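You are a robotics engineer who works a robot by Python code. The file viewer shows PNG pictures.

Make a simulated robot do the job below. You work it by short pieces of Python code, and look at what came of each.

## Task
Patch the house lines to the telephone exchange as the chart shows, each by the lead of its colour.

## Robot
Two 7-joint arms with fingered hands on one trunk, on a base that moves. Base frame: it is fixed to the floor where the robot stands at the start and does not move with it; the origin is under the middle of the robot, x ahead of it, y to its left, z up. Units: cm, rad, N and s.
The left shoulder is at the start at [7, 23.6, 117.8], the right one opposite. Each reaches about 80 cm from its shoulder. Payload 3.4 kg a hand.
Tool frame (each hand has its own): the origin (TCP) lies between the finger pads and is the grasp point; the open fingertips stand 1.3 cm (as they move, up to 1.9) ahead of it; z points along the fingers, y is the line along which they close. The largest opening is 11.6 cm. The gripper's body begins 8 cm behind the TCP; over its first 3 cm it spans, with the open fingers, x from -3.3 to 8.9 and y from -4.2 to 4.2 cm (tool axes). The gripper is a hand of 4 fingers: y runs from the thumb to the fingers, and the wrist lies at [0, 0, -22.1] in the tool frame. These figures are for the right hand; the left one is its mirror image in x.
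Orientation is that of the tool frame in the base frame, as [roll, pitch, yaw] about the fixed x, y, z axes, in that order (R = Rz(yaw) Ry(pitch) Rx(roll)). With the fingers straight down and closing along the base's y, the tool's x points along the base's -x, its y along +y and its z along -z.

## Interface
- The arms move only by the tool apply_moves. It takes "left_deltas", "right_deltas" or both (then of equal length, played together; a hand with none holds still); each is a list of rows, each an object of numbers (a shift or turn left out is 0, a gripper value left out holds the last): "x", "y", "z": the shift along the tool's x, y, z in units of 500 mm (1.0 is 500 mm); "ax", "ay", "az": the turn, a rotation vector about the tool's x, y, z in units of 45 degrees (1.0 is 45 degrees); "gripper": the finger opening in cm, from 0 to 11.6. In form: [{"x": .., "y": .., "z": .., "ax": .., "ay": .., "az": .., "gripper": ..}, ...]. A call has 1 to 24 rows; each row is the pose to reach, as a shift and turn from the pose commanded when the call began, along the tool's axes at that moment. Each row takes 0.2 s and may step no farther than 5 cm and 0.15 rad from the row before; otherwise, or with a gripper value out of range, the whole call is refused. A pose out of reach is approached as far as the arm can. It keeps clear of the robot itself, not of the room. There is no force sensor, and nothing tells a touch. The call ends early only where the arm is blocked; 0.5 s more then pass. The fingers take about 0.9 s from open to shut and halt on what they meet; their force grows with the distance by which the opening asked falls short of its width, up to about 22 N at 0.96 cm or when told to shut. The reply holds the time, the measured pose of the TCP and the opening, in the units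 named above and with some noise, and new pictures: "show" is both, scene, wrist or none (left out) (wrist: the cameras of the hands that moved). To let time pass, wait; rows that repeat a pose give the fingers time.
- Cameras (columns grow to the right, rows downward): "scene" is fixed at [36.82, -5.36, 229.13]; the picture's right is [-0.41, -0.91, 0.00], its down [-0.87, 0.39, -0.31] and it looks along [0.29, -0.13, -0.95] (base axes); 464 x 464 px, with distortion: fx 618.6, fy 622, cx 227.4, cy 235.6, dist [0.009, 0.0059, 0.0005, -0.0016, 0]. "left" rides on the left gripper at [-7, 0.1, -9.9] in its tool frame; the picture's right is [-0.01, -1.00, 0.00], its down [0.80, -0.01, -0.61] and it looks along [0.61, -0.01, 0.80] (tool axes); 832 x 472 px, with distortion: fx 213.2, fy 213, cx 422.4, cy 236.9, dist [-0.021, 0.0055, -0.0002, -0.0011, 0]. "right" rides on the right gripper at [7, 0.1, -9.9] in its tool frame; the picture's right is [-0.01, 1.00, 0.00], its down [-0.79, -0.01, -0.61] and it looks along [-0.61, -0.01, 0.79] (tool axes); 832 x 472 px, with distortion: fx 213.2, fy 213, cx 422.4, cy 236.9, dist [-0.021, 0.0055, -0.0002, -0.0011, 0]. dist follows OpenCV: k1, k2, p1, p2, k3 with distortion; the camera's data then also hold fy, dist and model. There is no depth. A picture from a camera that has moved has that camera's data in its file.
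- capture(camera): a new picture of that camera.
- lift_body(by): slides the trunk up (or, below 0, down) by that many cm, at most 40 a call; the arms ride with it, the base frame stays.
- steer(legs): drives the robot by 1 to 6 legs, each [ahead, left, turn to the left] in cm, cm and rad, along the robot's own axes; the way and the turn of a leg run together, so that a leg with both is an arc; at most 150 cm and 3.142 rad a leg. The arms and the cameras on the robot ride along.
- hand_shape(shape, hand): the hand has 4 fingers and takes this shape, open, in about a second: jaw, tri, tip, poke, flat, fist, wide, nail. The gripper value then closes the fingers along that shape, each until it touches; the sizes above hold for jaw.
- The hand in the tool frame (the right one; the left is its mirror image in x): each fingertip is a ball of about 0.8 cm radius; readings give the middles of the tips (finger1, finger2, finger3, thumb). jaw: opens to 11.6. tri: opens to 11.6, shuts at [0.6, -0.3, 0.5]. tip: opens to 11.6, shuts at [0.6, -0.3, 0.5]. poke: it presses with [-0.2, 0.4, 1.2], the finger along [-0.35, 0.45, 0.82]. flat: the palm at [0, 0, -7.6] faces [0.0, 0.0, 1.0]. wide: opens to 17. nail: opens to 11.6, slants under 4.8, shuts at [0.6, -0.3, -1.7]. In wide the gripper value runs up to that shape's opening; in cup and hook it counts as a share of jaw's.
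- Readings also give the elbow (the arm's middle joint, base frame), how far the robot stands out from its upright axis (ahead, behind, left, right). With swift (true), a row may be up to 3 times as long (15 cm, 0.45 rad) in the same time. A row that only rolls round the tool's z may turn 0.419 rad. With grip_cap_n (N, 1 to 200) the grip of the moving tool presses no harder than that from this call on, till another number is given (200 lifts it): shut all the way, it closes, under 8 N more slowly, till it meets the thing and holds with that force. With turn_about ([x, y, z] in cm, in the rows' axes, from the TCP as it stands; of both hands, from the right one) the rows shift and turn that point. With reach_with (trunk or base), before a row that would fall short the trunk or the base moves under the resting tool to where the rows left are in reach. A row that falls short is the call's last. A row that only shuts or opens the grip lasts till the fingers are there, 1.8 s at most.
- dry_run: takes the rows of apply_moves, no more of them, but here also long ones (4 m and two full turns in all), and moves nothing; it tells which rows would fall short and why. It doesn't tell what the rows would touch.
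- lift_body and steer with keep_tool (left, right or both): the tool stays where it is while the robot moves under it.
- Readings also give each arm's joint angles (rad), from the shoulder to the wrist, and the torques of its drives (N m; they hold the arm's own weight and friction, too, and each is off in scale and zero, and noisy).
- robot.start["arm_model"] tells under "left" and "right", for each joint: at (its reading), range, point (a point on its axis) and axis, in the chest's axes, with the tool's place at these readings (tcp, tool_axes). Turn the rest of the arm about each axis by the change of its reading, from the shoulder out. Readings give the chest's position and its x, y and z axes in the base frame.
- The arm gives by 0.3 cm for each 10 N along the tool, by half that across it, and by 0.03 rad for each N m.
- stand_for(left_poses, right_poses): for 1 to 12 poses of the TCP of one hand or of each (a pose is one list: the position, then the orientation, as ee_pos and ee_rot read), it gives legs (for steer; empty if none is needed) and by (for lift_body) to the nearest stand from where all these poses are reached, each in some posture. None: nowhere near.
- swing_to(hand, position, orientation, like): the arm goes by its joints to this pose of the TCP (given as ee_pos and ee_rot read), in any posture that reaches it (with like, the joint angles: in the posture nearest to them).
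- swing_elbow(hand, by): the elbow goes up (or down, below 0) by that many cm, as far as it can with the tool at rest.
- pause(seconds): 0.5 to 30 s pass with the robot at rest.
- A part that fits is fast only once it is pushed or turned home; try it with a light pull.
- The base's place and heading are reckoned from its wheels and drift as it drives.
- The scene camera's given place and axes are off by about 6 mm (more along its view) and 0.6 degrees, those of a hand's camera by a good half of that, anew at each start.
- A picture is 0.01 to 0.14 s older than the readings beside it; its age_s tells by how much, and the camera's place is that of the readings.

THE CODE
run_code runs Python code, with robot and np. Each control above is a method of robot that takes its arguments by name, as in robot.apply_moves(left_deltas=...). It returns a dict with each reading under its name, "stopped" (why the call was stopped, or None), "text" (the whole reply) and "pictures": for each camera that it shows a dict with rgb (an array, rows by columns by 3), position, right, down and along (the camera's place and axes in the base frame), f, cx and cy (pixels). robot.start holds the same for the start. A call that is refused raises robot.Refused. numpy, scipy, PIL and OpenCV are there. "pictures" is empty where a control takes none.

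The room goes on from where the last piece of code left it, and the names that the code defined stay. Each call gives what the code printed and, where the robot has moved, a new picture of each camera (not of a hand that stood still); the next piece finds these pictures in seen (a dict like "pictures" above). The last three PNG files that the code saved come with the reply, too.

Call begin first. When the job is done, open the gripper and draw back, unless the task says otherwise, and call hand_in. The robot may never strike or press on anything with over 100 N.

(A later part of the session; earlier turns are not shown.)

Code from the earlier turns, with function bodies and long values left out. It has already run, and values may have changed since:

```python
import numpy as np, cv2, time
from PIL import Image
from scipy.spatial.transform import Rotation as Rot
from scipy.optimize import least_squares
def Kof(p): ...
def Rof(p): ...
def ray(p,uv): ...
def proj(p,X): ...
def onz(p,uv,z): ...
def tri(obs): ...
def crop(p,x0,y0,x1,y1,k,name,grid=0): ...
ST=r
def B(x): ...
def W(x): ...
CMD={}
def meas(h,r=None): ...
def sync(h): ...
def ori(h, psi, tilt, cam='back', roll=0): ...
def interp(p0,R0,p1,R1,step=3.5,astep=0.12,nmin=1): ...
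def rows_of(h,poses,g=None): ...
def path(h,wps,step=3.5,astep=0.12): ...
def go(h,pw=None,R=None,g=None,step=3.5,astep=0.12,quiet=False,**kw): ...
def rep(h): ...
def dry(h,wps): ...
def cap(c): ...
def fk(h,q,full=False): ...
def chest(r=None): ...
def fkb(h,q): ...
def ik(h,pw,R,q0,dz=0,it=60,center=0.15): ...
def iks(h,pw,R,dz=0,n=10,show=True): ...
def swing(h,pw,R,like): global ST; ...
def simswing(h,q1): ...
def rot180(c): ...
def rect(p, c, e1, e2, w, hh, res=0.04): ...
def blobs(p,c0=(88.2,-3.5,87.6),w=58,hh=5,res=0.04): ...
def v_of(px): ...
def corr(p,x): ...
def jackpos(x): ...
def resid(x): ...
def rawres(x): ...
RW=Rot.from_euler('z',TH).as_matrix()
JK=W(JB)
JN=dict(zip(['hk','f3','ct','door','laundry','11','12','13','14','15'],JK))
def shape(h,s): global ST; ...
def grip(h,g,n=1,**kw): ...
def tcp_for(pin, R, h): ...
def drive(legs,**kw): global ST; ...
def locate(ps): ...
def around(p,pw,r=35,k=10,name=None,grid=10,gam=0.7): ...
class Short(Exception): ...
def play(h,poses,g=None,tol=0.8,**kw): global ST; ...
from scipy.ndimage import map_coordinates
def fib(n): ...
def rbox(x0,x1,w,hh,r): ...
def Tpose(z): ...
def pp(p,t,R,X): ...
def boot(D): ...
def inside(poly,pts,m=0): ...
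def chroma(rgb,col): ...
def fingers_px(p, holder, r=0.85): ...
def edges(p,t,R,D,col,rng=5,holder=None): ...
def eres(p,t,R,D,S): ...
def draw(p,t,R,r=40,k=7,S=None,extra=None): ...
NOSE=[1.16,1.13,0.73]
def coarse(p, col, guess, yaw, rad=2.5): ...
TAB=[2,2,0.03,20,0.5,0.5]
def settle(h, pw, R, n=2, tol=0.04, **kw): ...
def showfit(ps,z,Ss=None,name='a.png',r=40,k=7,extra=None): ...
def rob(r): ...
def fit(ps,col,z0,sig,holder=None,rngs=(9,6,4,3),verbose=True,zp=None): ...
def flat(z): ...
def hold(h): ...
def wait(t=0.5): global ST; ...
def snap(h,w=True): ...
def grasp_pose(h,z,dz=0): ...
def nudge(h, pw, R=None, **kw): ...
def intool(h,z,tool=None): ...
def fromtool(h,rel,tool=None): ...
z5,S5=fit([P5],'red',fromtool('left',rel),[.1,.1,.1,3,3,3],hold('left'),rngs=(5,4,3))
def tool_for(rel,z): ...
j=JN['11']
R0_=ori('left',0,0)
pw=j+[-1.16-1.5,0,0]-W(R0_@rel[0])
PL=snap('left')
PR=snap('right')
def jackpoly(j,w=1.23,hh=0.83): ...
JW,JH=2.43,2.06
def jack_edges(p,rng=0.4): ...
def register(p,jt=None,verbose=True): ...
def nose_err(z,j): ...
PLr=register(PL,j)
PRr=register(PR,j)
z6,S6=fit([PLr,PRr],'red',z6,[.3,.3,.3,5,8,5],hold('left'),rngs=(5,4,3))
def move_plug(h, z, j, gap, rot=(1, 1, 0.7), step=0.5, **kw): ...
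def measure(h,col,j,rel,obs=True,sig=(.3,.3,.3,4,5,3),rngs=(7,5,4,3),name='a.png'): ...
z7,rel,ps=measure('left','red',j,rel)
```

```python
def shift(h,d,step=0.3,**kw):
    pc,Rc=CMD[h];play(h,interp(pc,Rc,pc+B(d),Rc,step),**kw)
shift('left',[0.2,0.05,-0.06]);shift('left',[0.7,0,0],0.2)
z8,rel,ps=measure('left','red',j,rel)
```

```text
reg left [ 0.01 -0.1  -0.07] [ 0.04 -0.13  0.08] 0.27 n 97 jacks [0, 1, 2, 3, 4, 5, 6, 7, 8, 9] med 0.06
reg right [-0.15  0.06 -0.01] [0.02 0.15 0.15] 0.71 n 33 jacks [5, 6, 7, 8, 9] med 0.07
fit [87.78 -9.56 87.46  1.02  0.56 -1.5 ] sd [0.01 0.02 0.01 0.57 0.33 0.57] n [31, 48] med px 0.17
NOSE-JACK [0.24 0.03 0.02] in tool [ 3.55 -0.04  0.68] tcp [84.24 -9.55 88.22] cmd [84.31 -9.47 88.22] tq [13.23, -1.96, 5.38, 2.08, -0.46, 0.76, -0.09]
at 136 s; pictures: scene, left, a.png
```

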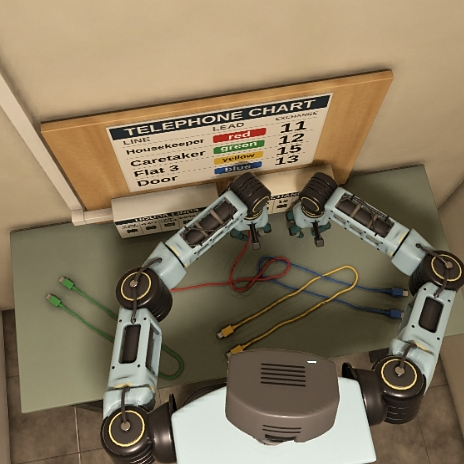

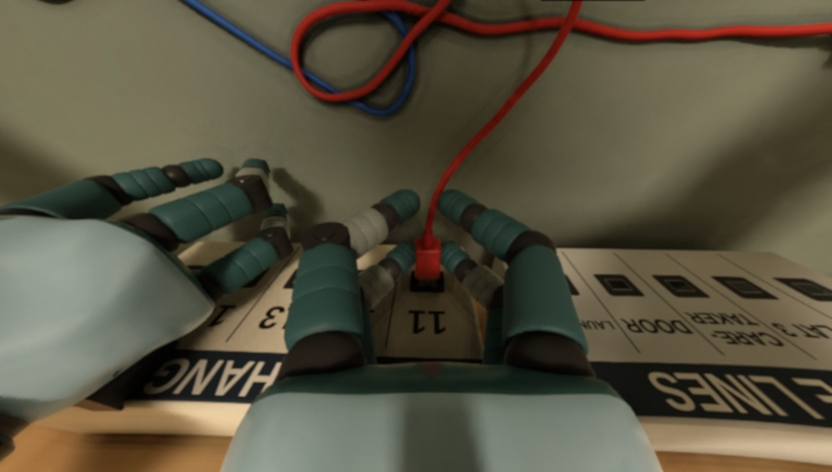

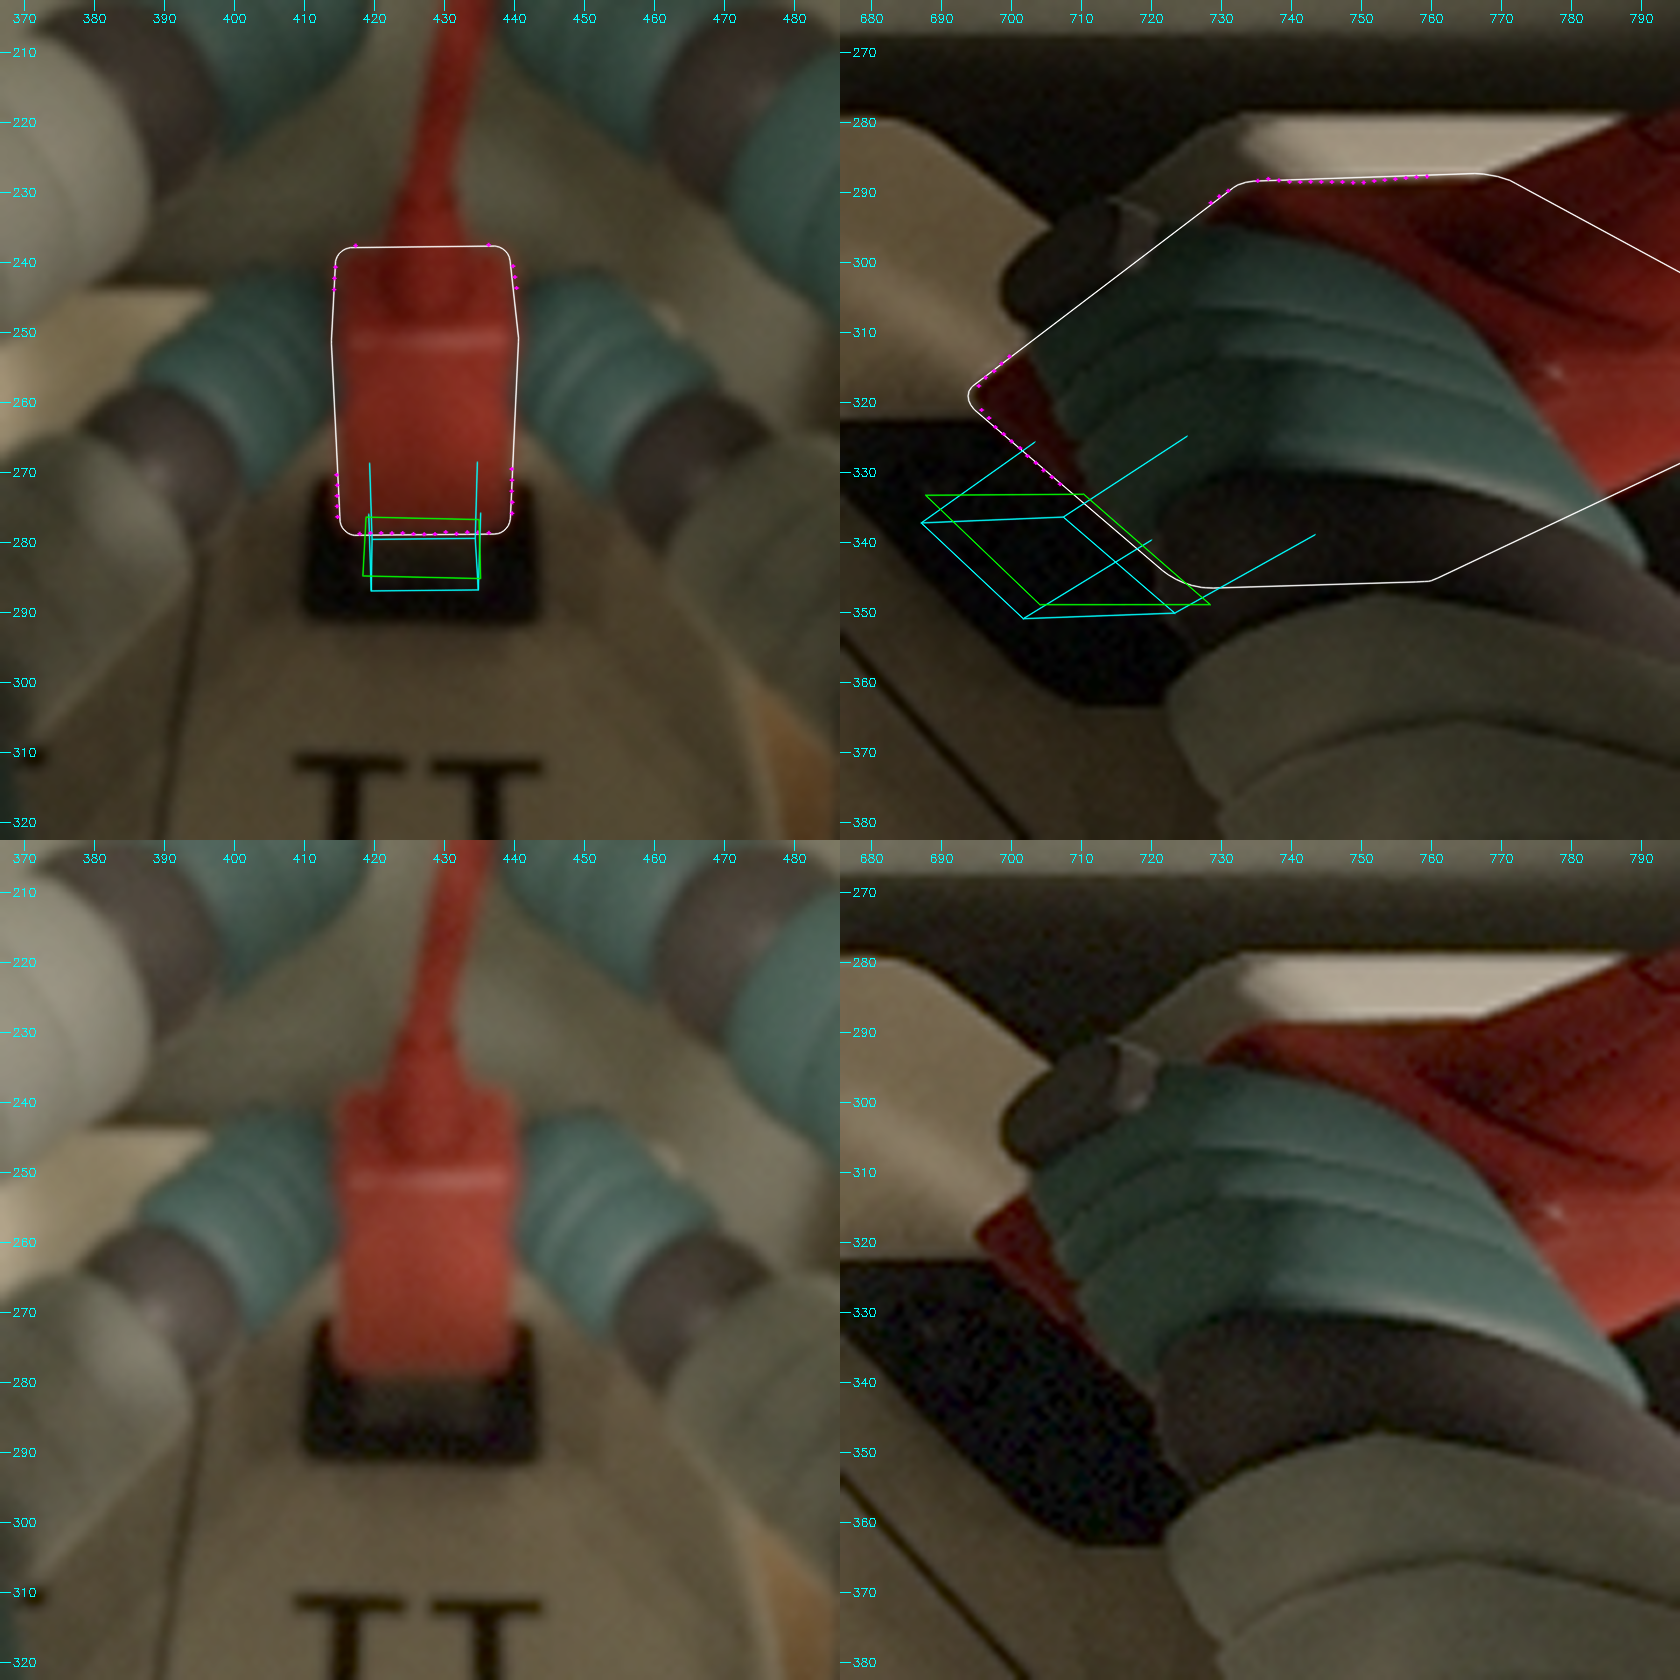

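```python
def force(h,tq0=None):
    # horizontal force that the tool exerts, from the two wrist bending joints (hand upright)
    q=ST[h+'_joint angles'];P,Q,pts,axs=fk(h,q,True);c,C=chest()
    J=W(np.cross(axs,P-pts)@C.T)/100;tq=np.array(ST[h+'_joint torques'])-(0 if tq0 is None else tq0)
    return np.linalg.solve(J[4:6,:2],tq[4:6])
def push(h,n,d=0.2,fmax=20):
    for k in range(n):
        shift(h,[d,0,0],tol=1.5);F=force(h);p,R=meas(h)
        print('cmd',W(CMD[h][0]).round(2),'at',W(p).round(2),'F',F.round(1),'rot',np.degrees(W(Rot.from_matrix(R@CMD[h][1].T).as_rotvec())).round(1))
        if abs(F[0])>fmax: break
print(force('left'))
push('left',6,0.2,16)
z9,rel,ps=measure('left','red',j,rel)
```

```text
[ 3.55  -1.872]
cmd [84.51 -9.47 88.22] at [84.27 -9.46 88.16] F [ 4.3 -1.9] rot [ 0.2 -0.2  0.5]
cmd [84.71 -9.47 88.22] at [84.47 -9.53 88.11] F [ 5.1 -2. ] rot [ 0.2 -0.2  0.3]
cmd [84.91 -9.47 88.22] at [84.64 -9.42 88.1 ] F [ 8.2 -2.6] rot [ 0.3 -0.   0.3]
cmd [85.11 -9.47 88.22] at [84.69 -9.58 88.11] F [10.8 -3.1] rot [ 0.3 -0.1  0.5]
cmd [85.31 -9.47 88.22] at [85.04 -9.47 88.24] F [ 9.1 -2.5] rot [ 0.2 -0.   0.4]
cmd [85.51 -9.47 88.22] at [85.12 -9.51 88.16] F [10.4 -3.4] rot [ 0.2 -0.   0.4]
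reg left [ 0.04 -0.07  0.03] [-0.03 -0.09  0.05] 0.15 n 98 jacks [0, 1, 2, 3, 4, 6, 7, 8, 9] med 0.03
reg right [-0.06 -0.09  0.08] [-0.08 -0.13 -0.08] 0.66 n 31 jacks [5, 6, 8, 9] med 0.09
fit [88.73 -9.59 87.43  0.12  0.77 -1.8 ] sd [0.01 0.02 0.02 0.77 0.53 0.87] n [32, 22] med px 0.18
NOSE-JACK [ 1.19 -0.02 -0.01] in tool [3.62 0.02 0.65] tcp [85.12 -9.52 88.16] cmd [85.51 -9.47 88.22] tq [14.95, -0.62, 5.68, 0.7, -1.56, 1.93, -0.14]
at 140 s; pictures: scene, left, a.png
```

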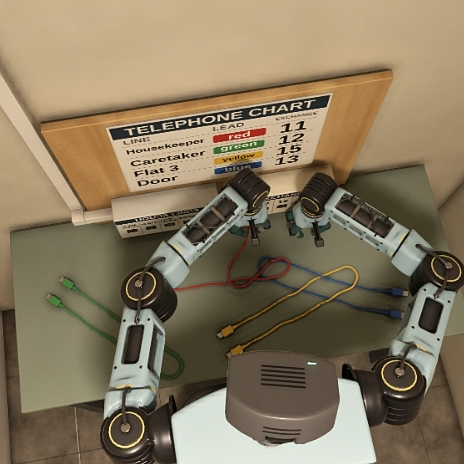

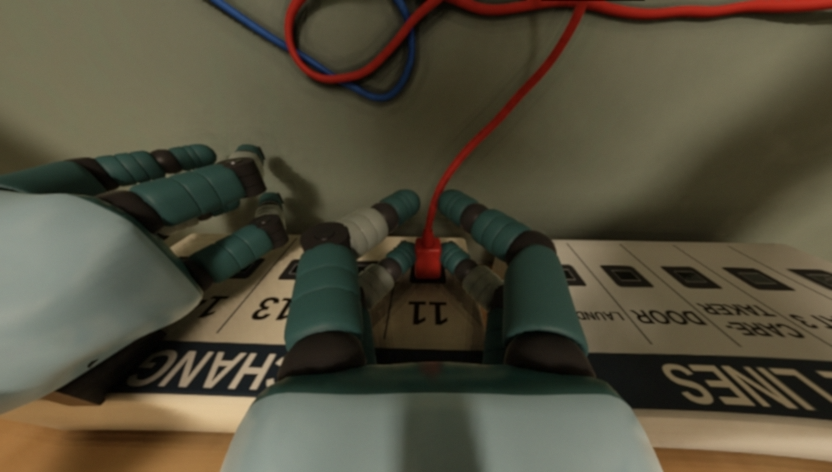

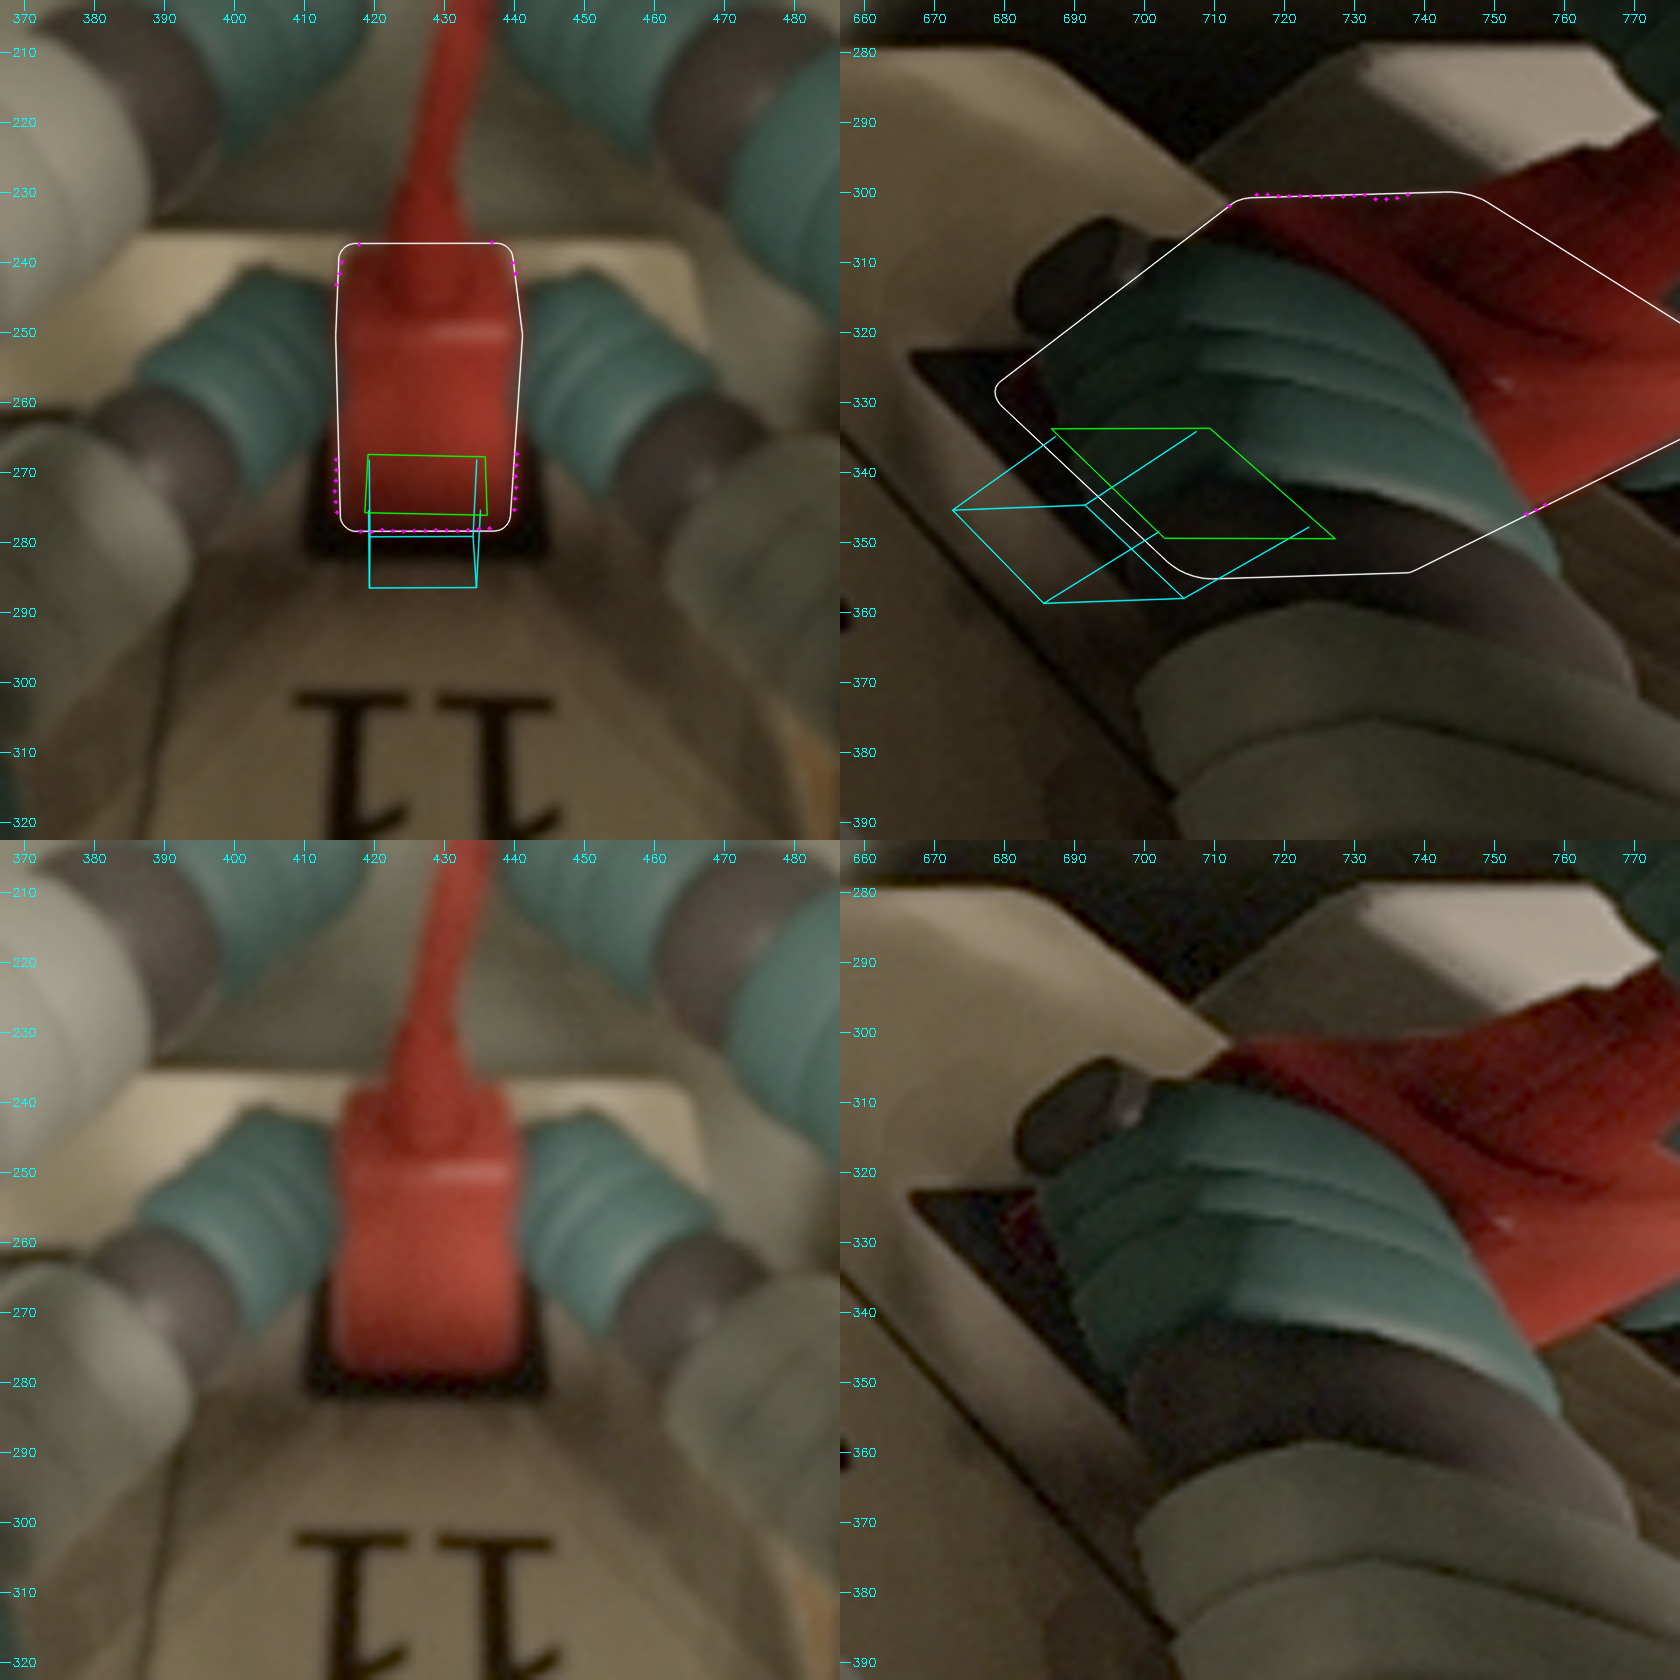

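```python
push('left',2,0.15,18)
print('back');push('left',5,-0.2,99)
z9,rel,ps=measure('left','red',j,rel,rngs=(4,3))
```

```text
cmd [85.66 -9.47 88.22] at [85.15 -9.5  88.17] F [12.5 -3.6] rot [ 0.2 -0.   0.4]
cmd [85.81 -9.47 88.22] at [85.13 -9.55 88.15] F [16.7 -4.5] rot [0.3 0.1 0.4]
back
cmd [85.61 -9.47 88.22] at [85.12 -9.55 88.16] F [15.  -4.1] rot [0.3 0.1 0.4]
cmd [85.41 -9.47 88.22] at [85.08 -9.54 88.17] F [ 8.9 -2.7] rot [ 0.3 -0.   0.4]
cmd [85.21 -9.47 88.22] at [85.08 -9.53 88.19] F [ 6.4 -1.8] rot [ 0.3 -0.   0.4]
cmd [85.01 -9.47 88.22] at [85.05 -9.53 88.19] F [ 1.  -1.3] rot [ 0.3 -0.1  0.4]
cmd [84.81 -9.47 88.22] at [85.05 -9.48 88.13] F [-2.7 -1. ] rot [ 0.3 -0.2  0.4]
reg left [-0.03  0.01  0.01] [ 0.03 -0.06  0.11] 0.14 n 99 jacks [0, 1, 2, 3, 4, 6, 7, 8, 9] med 0.04
reg right [-0.08  0.17 -0.2 ] [ 0.08 -0.06 -0.16] 0.62 n 30 jacks [5, 6, 8, 9] med 0.07
fit [88.75 -9.58 87.41 -0.57 -0.19 -1.73] sd [0.02 0.03 0.03 1.15 0.56 1.46] n [31, 21] med px 0.18
NOSE-JACK [ 1.21 -0.03 -0.04] in tool [3.72 0.06 0.67] tcp [85.04 -9.48 88.14] cmd [84.81 -9.47 88.22] tq [11.93, -3.41, 4.86, 3.9, 0.82, -0.11, -0.08]
at 144 s; pictures: scene, a.png
```

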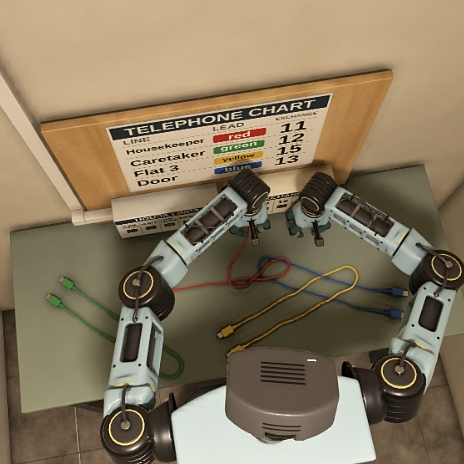

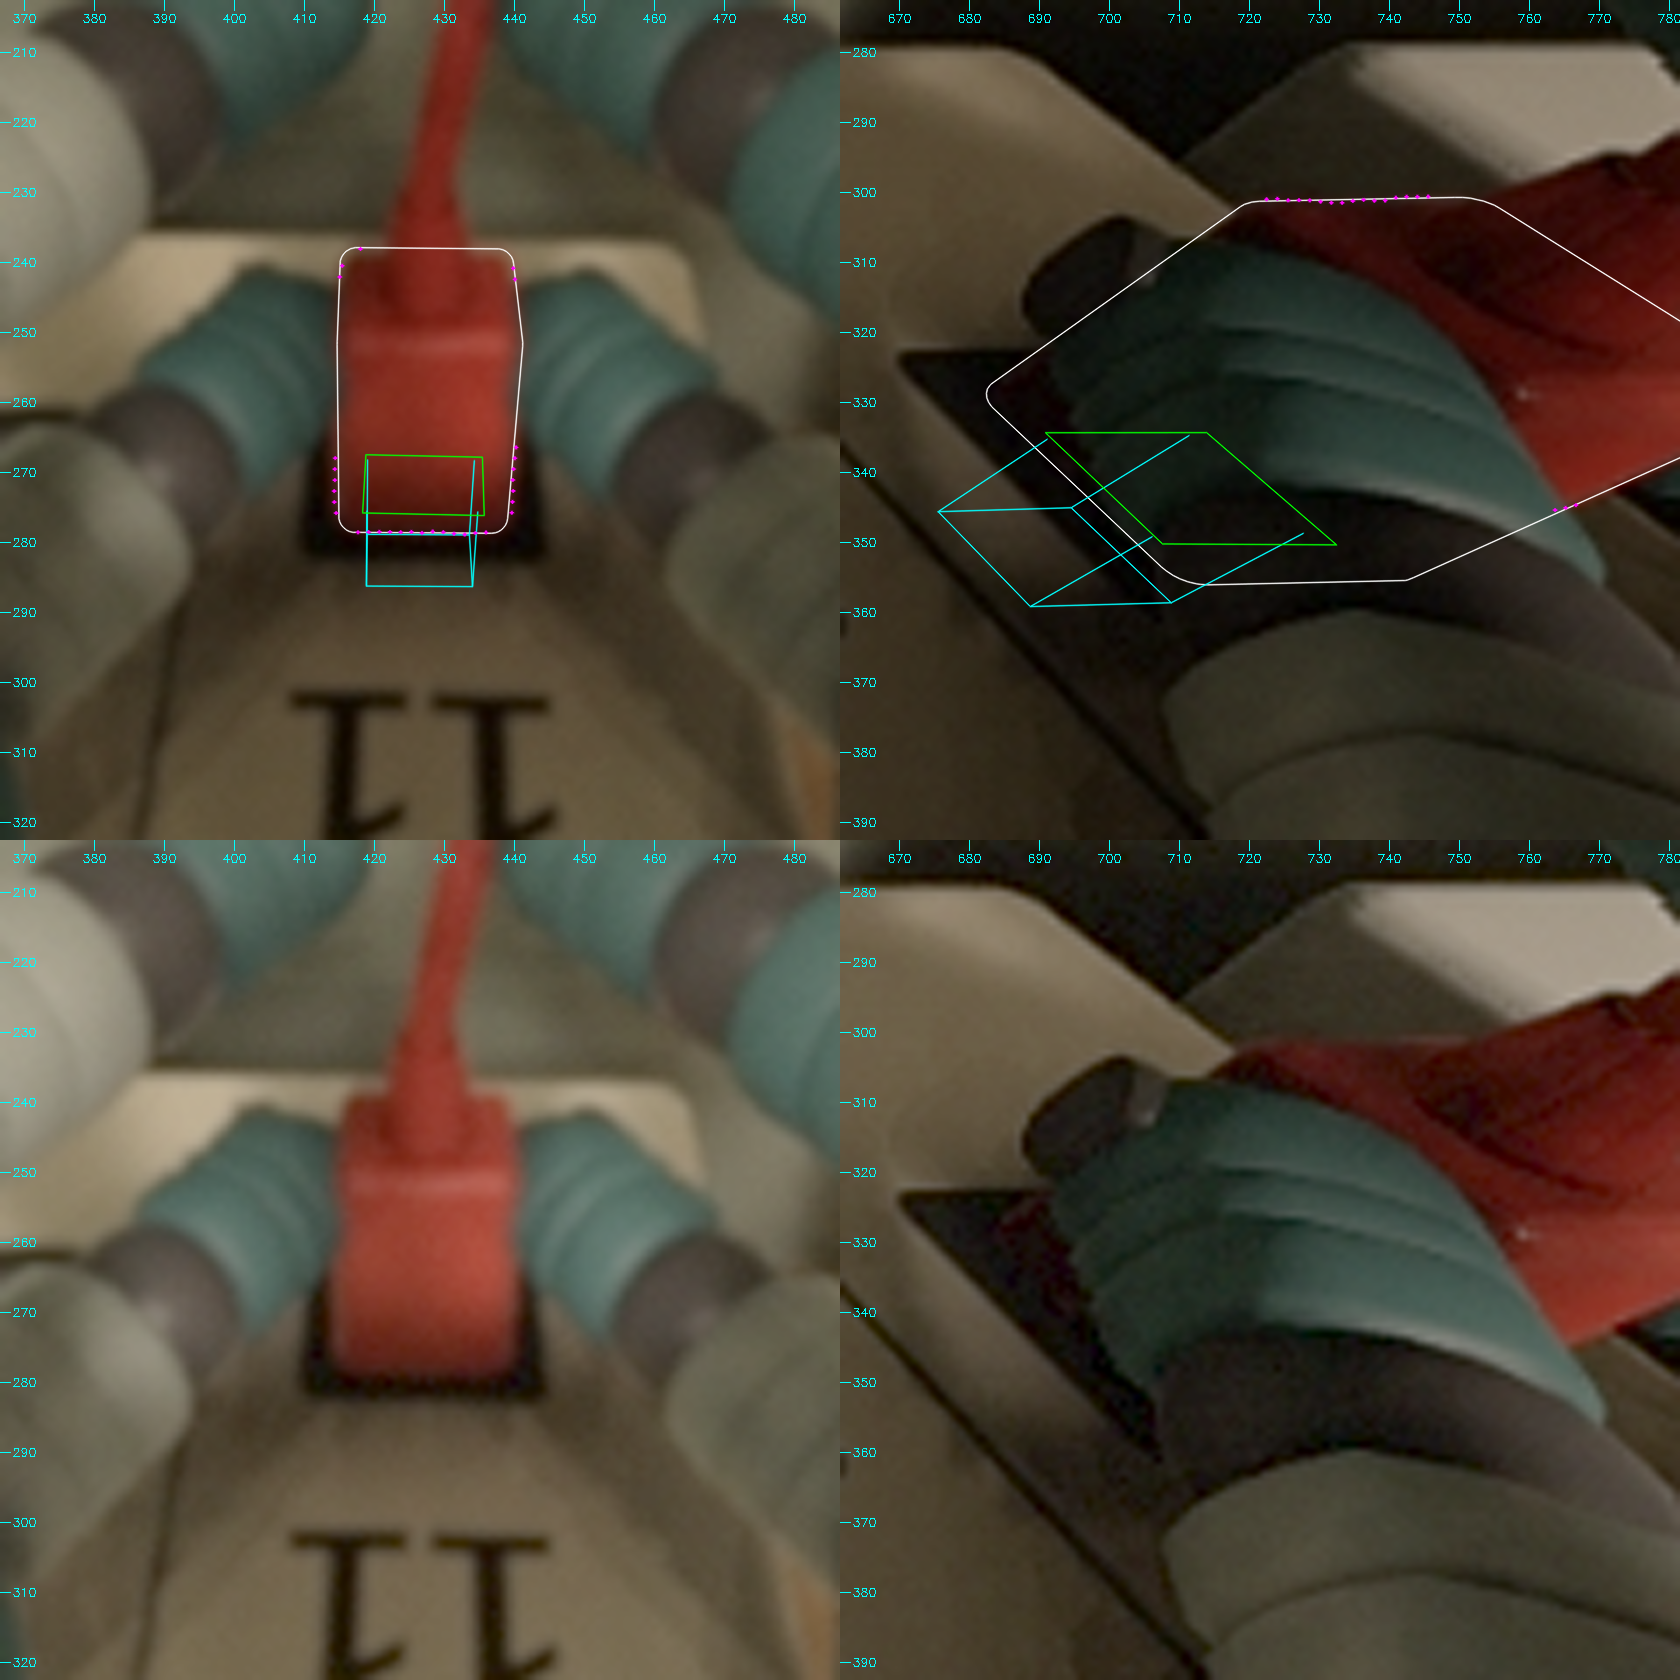

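```python
shift('left',[0.5,0,0],0.25);shift('left',[-0.2,0,0]);print(force('left'))
grip('left',3.0,2)
shift('left',[-0.3,0,1.5],0.6);shift('left',[-2.5,0,5],1.5)
PR=register(snap('right'),j);zz,S=fit([PR],'red',np.r_[j,0,0,0],[.3,.03,.03,1,1,1],rngs=(5,4,3));print(zz[:3]-j)
showfit([PR],zz,S,'a.png',r=75,k=6)
go('right',[78,-30,94],step=2)
go('left',[76,8,94],ori('left',45,0),step=2.5)
```

```text
[ 2.203 -2.767]
grip 3.0 -> 2.8 [[-1.88, 2.23, 0.51], [1.95, 1.45, 0.11], [1.86, -1.44, 0.17], [-1.89, -2.26, 0.53]]
reg right [-0.08  0.17 -0.19] [ 0.09 -0.06 -0.11] 0.59 n 37 jacks [5, 6, 7, 8, 9] med 0.09
fit [88.72 -9.52 87.44 -0.11 -1.99 -1.11] sd [0.02 0.02 0.01 0.66 0.23 0.25] n [134] med px 0.10
[ 0.014  0.044 -0.006]
right at [ 78.08 -30.04  93.77] err [ 0.08 -0.04 -0.23] rot [-0.   0.2 -0. ] g 1.95 q [1.197, 1.075, -1.175, 1.927, 1.429, -1.693, -0.761] elb [ 55. -50. 113.] chest z 117.35
left at [76.04  8.06 93.97] err [ 0.04  0.06 -0.03] rot [ 0.3 -0.4  0. ] g 2.92 q [1.215, 0.658, -1.215, 1.946, 1.342, -1.792, 0.428] elb [ 62.  35. 110.] chest z 117.24
at 153 s; pictures: scene, right, left, a.png
```

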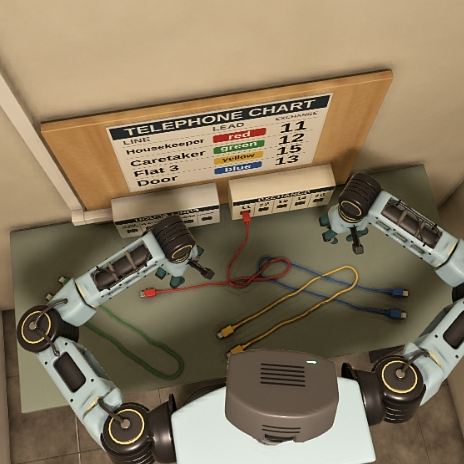

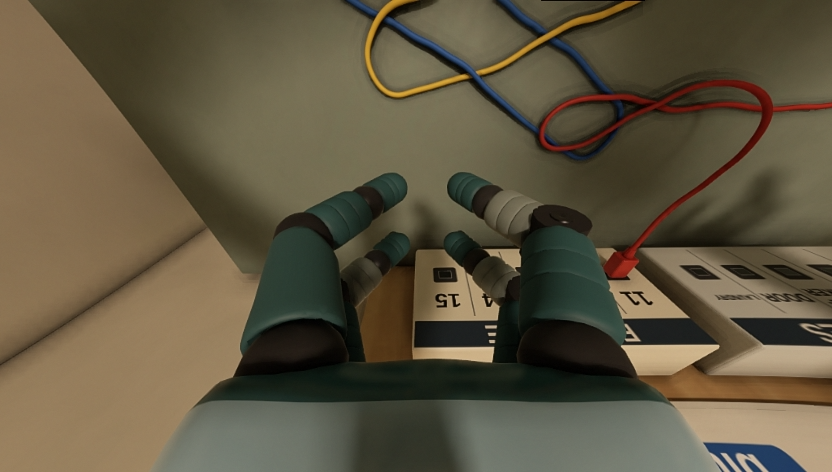

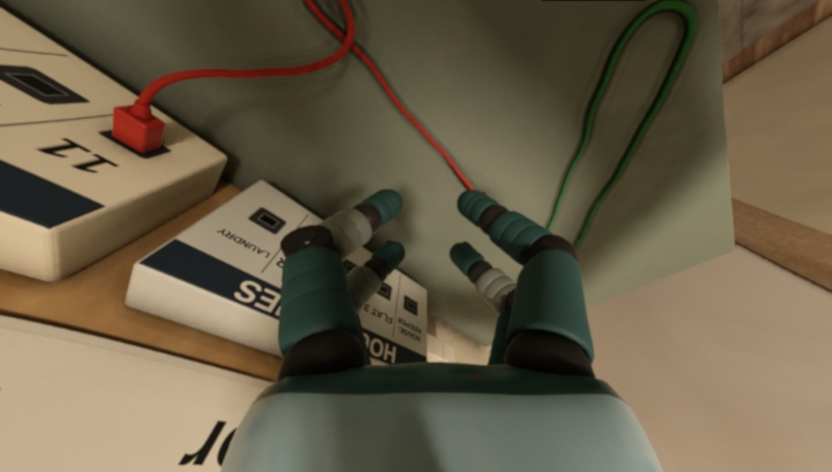

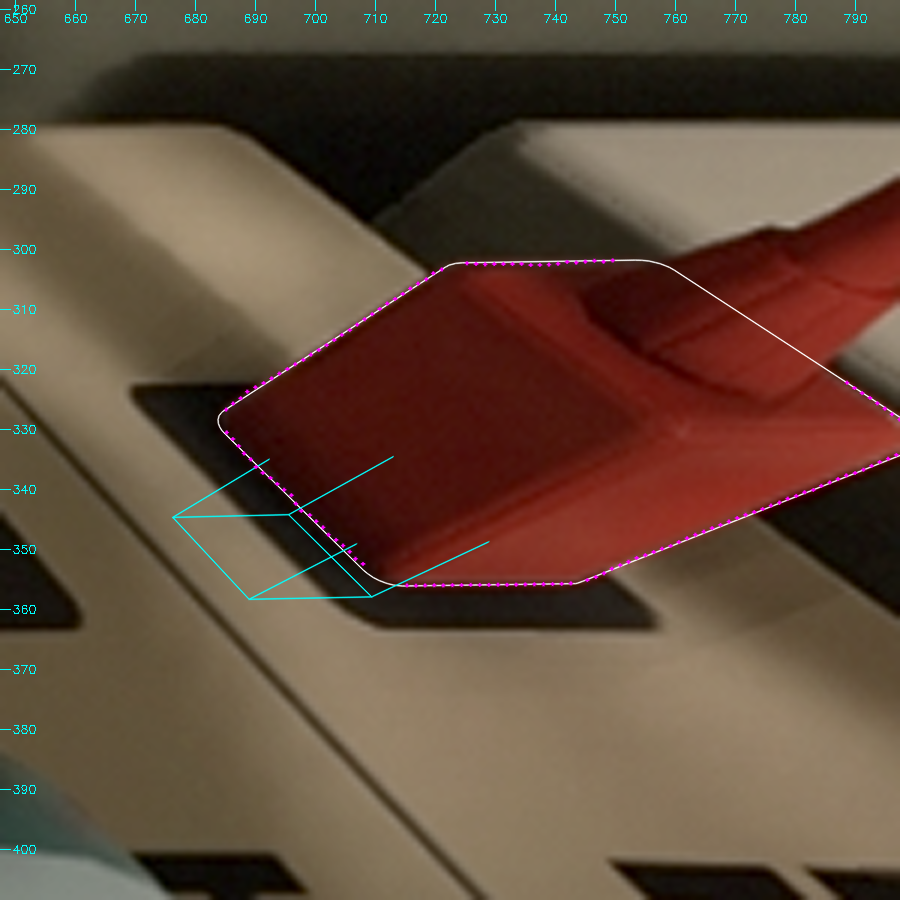

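```python
ZP=80.72
def lineup(h,col,guess,yaw,g=3.4,first=None,hi=6):
    z=np.r_[guess[0],guess[1],ZP,yaw,0,0];d=np.array([np.cos(np.radians(yaw)),np.sin(np.radians(yaw))]);z[:2]+=1.3*d
    pw,Rt=grasp_pose(h,z,hi);go(h,pw,Rt,g=5.5,step=2.5)
    P=snap(h);z=coarse(P,col,guess,yaw);print('coarse',z.round(2))
    z,S=fit([P],col,z,TAB,hold(h),rngs=(6,5,4,3));z,S=fit([P],col,flat(z),TAB,hold(h),rngs=(4,3))
    pw,Rt=grasp_pose(h,z,2.2);go(h,pw,Rt,g=g,step=1.5)
    P=snap(h);z,S=fit([P],col,flat(z),TAB,hold(h),rngs=(5,4,3));showfit([P],z,[S],'a.png',r=55,k=7)
    return z
def pick(h,col,z,zg=0):
    pw,Rt=grasp_pose(h,z,0.6+zg);go(h,pw,Rt,step=0.8,quiet=True)
    P=snap(h);z,S=fit([P],col,flat(z),TAB,hold(h),rngs=(5,4,3))
    pw,Rt=grasp_pose(h,z,zg);nudge(h,pw,Rt);print('tq',ST[h+'_joint torques'])
    grip(h,2.2);grip(h,0.9,3)
    P4=snap(h);z4,S4=fit([P4],col,flat(z),TAB,hold(h),rngs=(5,4,3));rel=intool(h,z4);print(rel[0])
    go(h,W(CMD[h][0])+[0,0,3],step=0.8,quiet=True);print(ST[h+'_fingertips'])
    P5=snap(h);z5,S5=fit([P5],col,fromtool(h,rel),[.1,.1,.05,3,3,2],hold(h),rngs=(5,4,3));rel=intool(h,z5);print(rel[0])
    Image.fromarray(np.hstack([draw(P4,*Tpose(z4),55,7,S4),draw(P5,*Tpose(z5),55,7,S5)])).save('b.png')
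    return rel
z=lineup('left','red',[74.4,17.6],97)
```

```text
left at [74.72 15.35 87.4 ] err [ 0.04  0.04 -0.03] rot [0.1 0.  0.1] g 5.42 q [1.005, 0.911, -1.187, 2.033, 1.232, -1.649, 1.166] elb [ 57.  40. 108.] chest z 117.33
coarse [74.38 17.92 80.72 97.    0.    0.  ]
fit [74.55 18.06 80.71 88.35 -0.01 -0.  ] sd [0.02 0.03 0.03 0.59 0.5  0.44] n [49] med px 0.07
fit [74.55 18.07 80.71 88.35 -0.01 -0.  ] sd [0.02 0.03 0.03 0.59 0.5  0.44] n [49] med px 0.07
left at [74.34 14.54 83.58] err [-0.11  0.07 -0.05] rot [0.1 0.  0.1] g 3.18 q [0.956, 0.874, -1.246, 1.993, 1.154, -1.578, 1.026] elb [ 57.  40. 107.] chest z 117.33
fit [74.58 18.05 80.74 87.89 -0.16 -0.04] sd [0.02 0.03 0.03 0.52 0.5  0.47] n [54] med px 0.15
Traceback (most recent call last):
  File "code32", line 9, in lineup
    P=snap(h);z,S=fit([P],col,flat(z),TAB,hold(h),rngs=(5,4,3));showfit([P],z,[S],'a.png',r=55,k=7)
                                                                ~~~~~~~^^^^^^^^^^^^^^^^^^^^^^^^^^^^
  File "code21", line 33, in showfit
    t,R=Tpose(z);Image.fromarray(np.hstack([draw(p,t,R,r,k,S,extra) for p,S in zip(ps,Ss or [None]*len(ps))])).save(name)
                                            ~~~~^^^^^^^^^^^^^^^^^^^
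  File "code19", line 79, in draw
    for s_ in S or []: cv2.circle(im,tuple(map(int,f(s_[4]))),24,(255,0,255),-1,cv2.LINE_AA,4)
                                                   ~^^^^^^^
  File "code19", line 75, in <lambda>
    f=lambda uv:np.round(((uv-[x0,y0]+.5)*k-.5)*16).astype(np.int32)
                           ~~^~~~~~~~
TypeError: unsupported operand type(s) for -: 'tuple' and 'list'
at 158 s; pictures: scene, left
```

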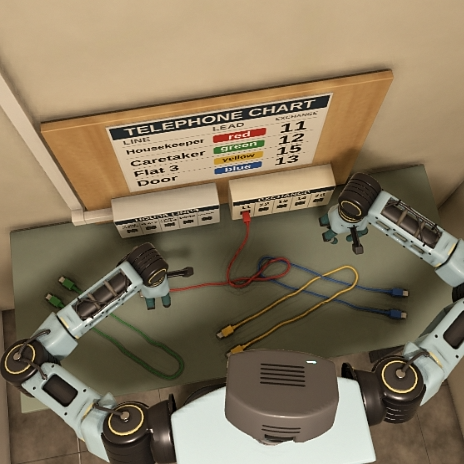

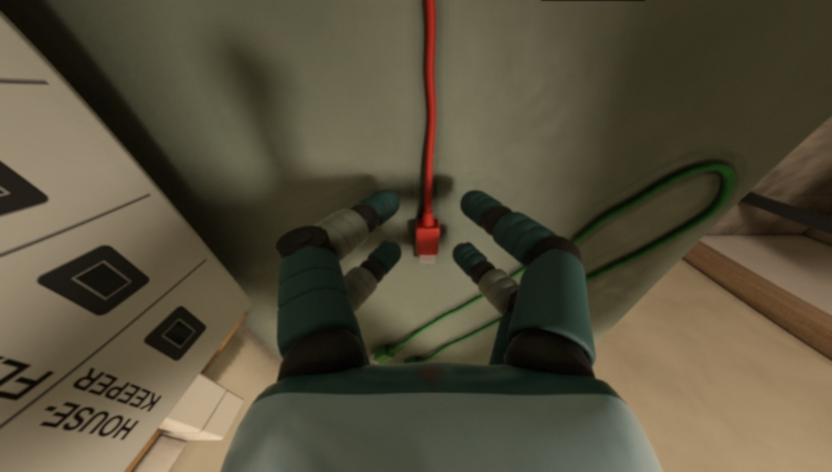

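```python
def lineup(h,col,guess,yaw,g=3.4,hi=6):
    z=np.r_[guess[0],guess[1],ZP,yaw,0,0];d=np.array([np.cos(np.radians(yaw)),np.sin(np.radians(yaw))]);z[:2]+=1.3*d
    pw,Rt=grasp_pose(h,z,hi);go(h,pw,Rt,g=5.5,step=2.5)
    P=snap(h);z=coarse(P,col,guess,yaw);print('coarse',z.round(2))
    z,S=fit([P],col,z,TAB,hold(h),rngs=(6,5,4,3));z,S=fit([P],col,flat(z),TAB,hold(h),rngs=(4,3))
    pw,Rt=grasp_pose(h,z,2.2);go(h,pw,Rt,g=g,step=1.5)
    P=snap(h);z,S=fit([P],col,flat(z),TAB,hold(h),rngs=(5,4,3));showfit([P],z,S,'a.png',r=55,k=7)
    return z
def pick(h,col,z,zg=0):
    pw,Rt=grasp_pose(h,z,0.6+zg);go(h,pw,Rt,step=0.8,quiet=True)
    P=snap(h);z,S=fit([P],col,flat(z),TAB,hold(h),rngs=(5,4,3))
    pw,Rt=grasp_pose(h,z,zg);nudge(h,pw,Rt);print('tq',ST[h+'_joint torques'])
    grip(h,2.2);grip(h,0.9,3)
    P4=snap(h);z4,S4=fit([P4],col,flat(z),TAB,hold(h),rngs=(5,4,3));rel=intool(h,z4);print(rel[0])
    go(h,W(CMD[h][0])+[0,0,3],step=0.8,quiet=True);print(ST[h+'_fingertips'])
    P5=snap(h);z5,S5=fit([P5],col,fromtool(h,rel),[.1,.1,.05,3,3,2],hold(h),rngs=(5,4,3));rel=intool(h,z5);print(rel[0])
    Image.fromarray(np.hstack([draw(P4,*Tpose(z4),55,7,S4[0]),draw(P5,*Tpose(z5),55,7,S5[0])])).save('b.png')
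    return rel
rel=pick('left','red',np.array([74.58,18.05,80.72,88,0,0]))
```

```text
fit [74.54 17.87 80.74 87.22 -0.16 -0.06] sd [0.01 0.03 0.03 0.44 0.49 0.46] n [59] med px 0.14
nudged, off by [0.15 0.02 0.08]
tq [8.37, 1.55, 5.93, 2.98, -0.09, 0.09, -0.06]
grip 2.2 -> 2.31 [[-1.93, 2.0, 0.46], [1.95, 1.98, 0.53], [1.95, -1.92, 0.56], [-1.86, -1.99, 0.52]]
grip 0.9 -> 1.22 [[-1.91, 0.56, 0.25], [1.96, 1.32, 0.35], [1.95, -1.39, 0.37], [-1.89, -0.99, 0.34]]
fit [74.49 17.83 80.73 85.9  -0.08  0.06] sd [0.02 0.04 0.03 0.57 0.5  0.48] n [31] med px 0.08
[ 3.569 -0.171  0.801]
[[-1.92, 0.83, 0.41], [1.86, 1.45, 0.47], [1.79, -1.51, 0.44], [-1.88, -0.97, 0.38]]
fit [74.56 17.94 83.58 87.4  -1.31 -0.7 ] sd [0.03 0.05 0.04 0.94 2.43 1.45] n [33] med px 0.18
[ 3.745 -0.061  0.81 ]
at 166 s; pictures: scene, left, b.png
```

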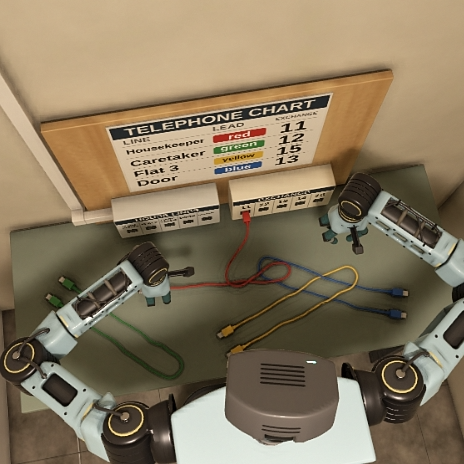

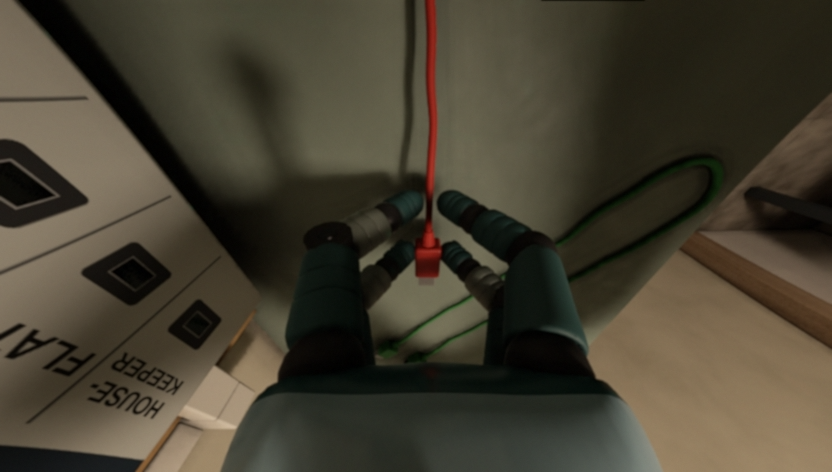

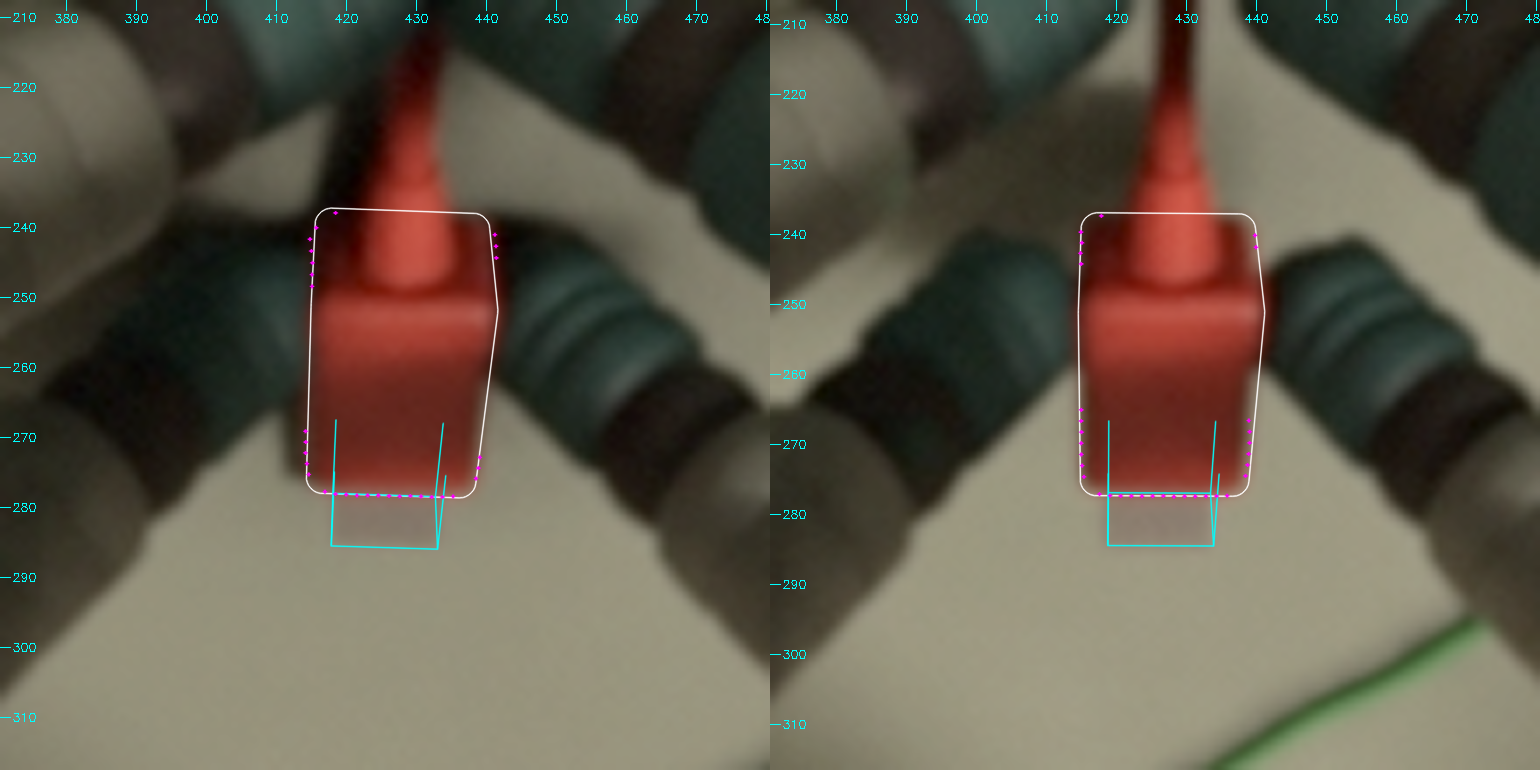

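```python
def present(h,j,rel,gap=1.5):
    R0_=ori(h,0,0);pw=j+[-NOSE[0]-gap,0,0]-W(R0_@rel[0])
    go(h,pw+[-1.5,0,3],R0_,step=2,astep=0.1,quiet=True);go(h,pw,step=1)
def observer(o,j,side,z=83.5,u=83.5,dv=15,psi=0):
    v=j[1]+side*dv
    go(o,[79,v,94],ori(o,psi,0),g=2,step=3,quiet=True);go(o,[u,v,z],step=2)
def align(h,col,j,rel,n=3,gap=0.45,obs=True):
    z,rel,ps=measure(h,col,j,rel,obs,rngs=(8,5,4,3))
    for k in range(n):
        e=nose_err(z,j)
        if k>0 and abs(e[1])<0.07 and abs(e[2])<0.07 and abs(z[3])<2 and abs(z[4])<2: break
        move_plug(h,z,j,gap,rot=(0.7,0.8,0.5) if k==0 else (0.5,0.6,0.3));z,rel,ps=measure(h,col,j,rel,obs,rngs=(6,4,3))
    return z,rel
j=JN['hk']
go('left',[75,15,91],step=2,quiet=True)
present('left',j,rel)
dry('right',[([79,3.5,94],ori('right',0,0)),([83.5,3.5,83.5],None)])
```

```text
left at [82.16 18.44 88.28] err [-0.14  0.05  0.02] rot [ 0.1 -0.1  0.2] g 0.96 q [1.159, 0.836, -1.251, 1.71, 1.299, -1.614, -0.74] elb [ 59.  39. 110.] chest z 117.24
every row is in reach
right fingertips at the last pose, as now bent (base frame): [[80.4, -14.8, 82.8], [84.1, -15.8, 82.8], [83.2, -19.2, 82.9], [79.5, -18.3, 82.8]]
at 172 s; pictures: scene, left
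```

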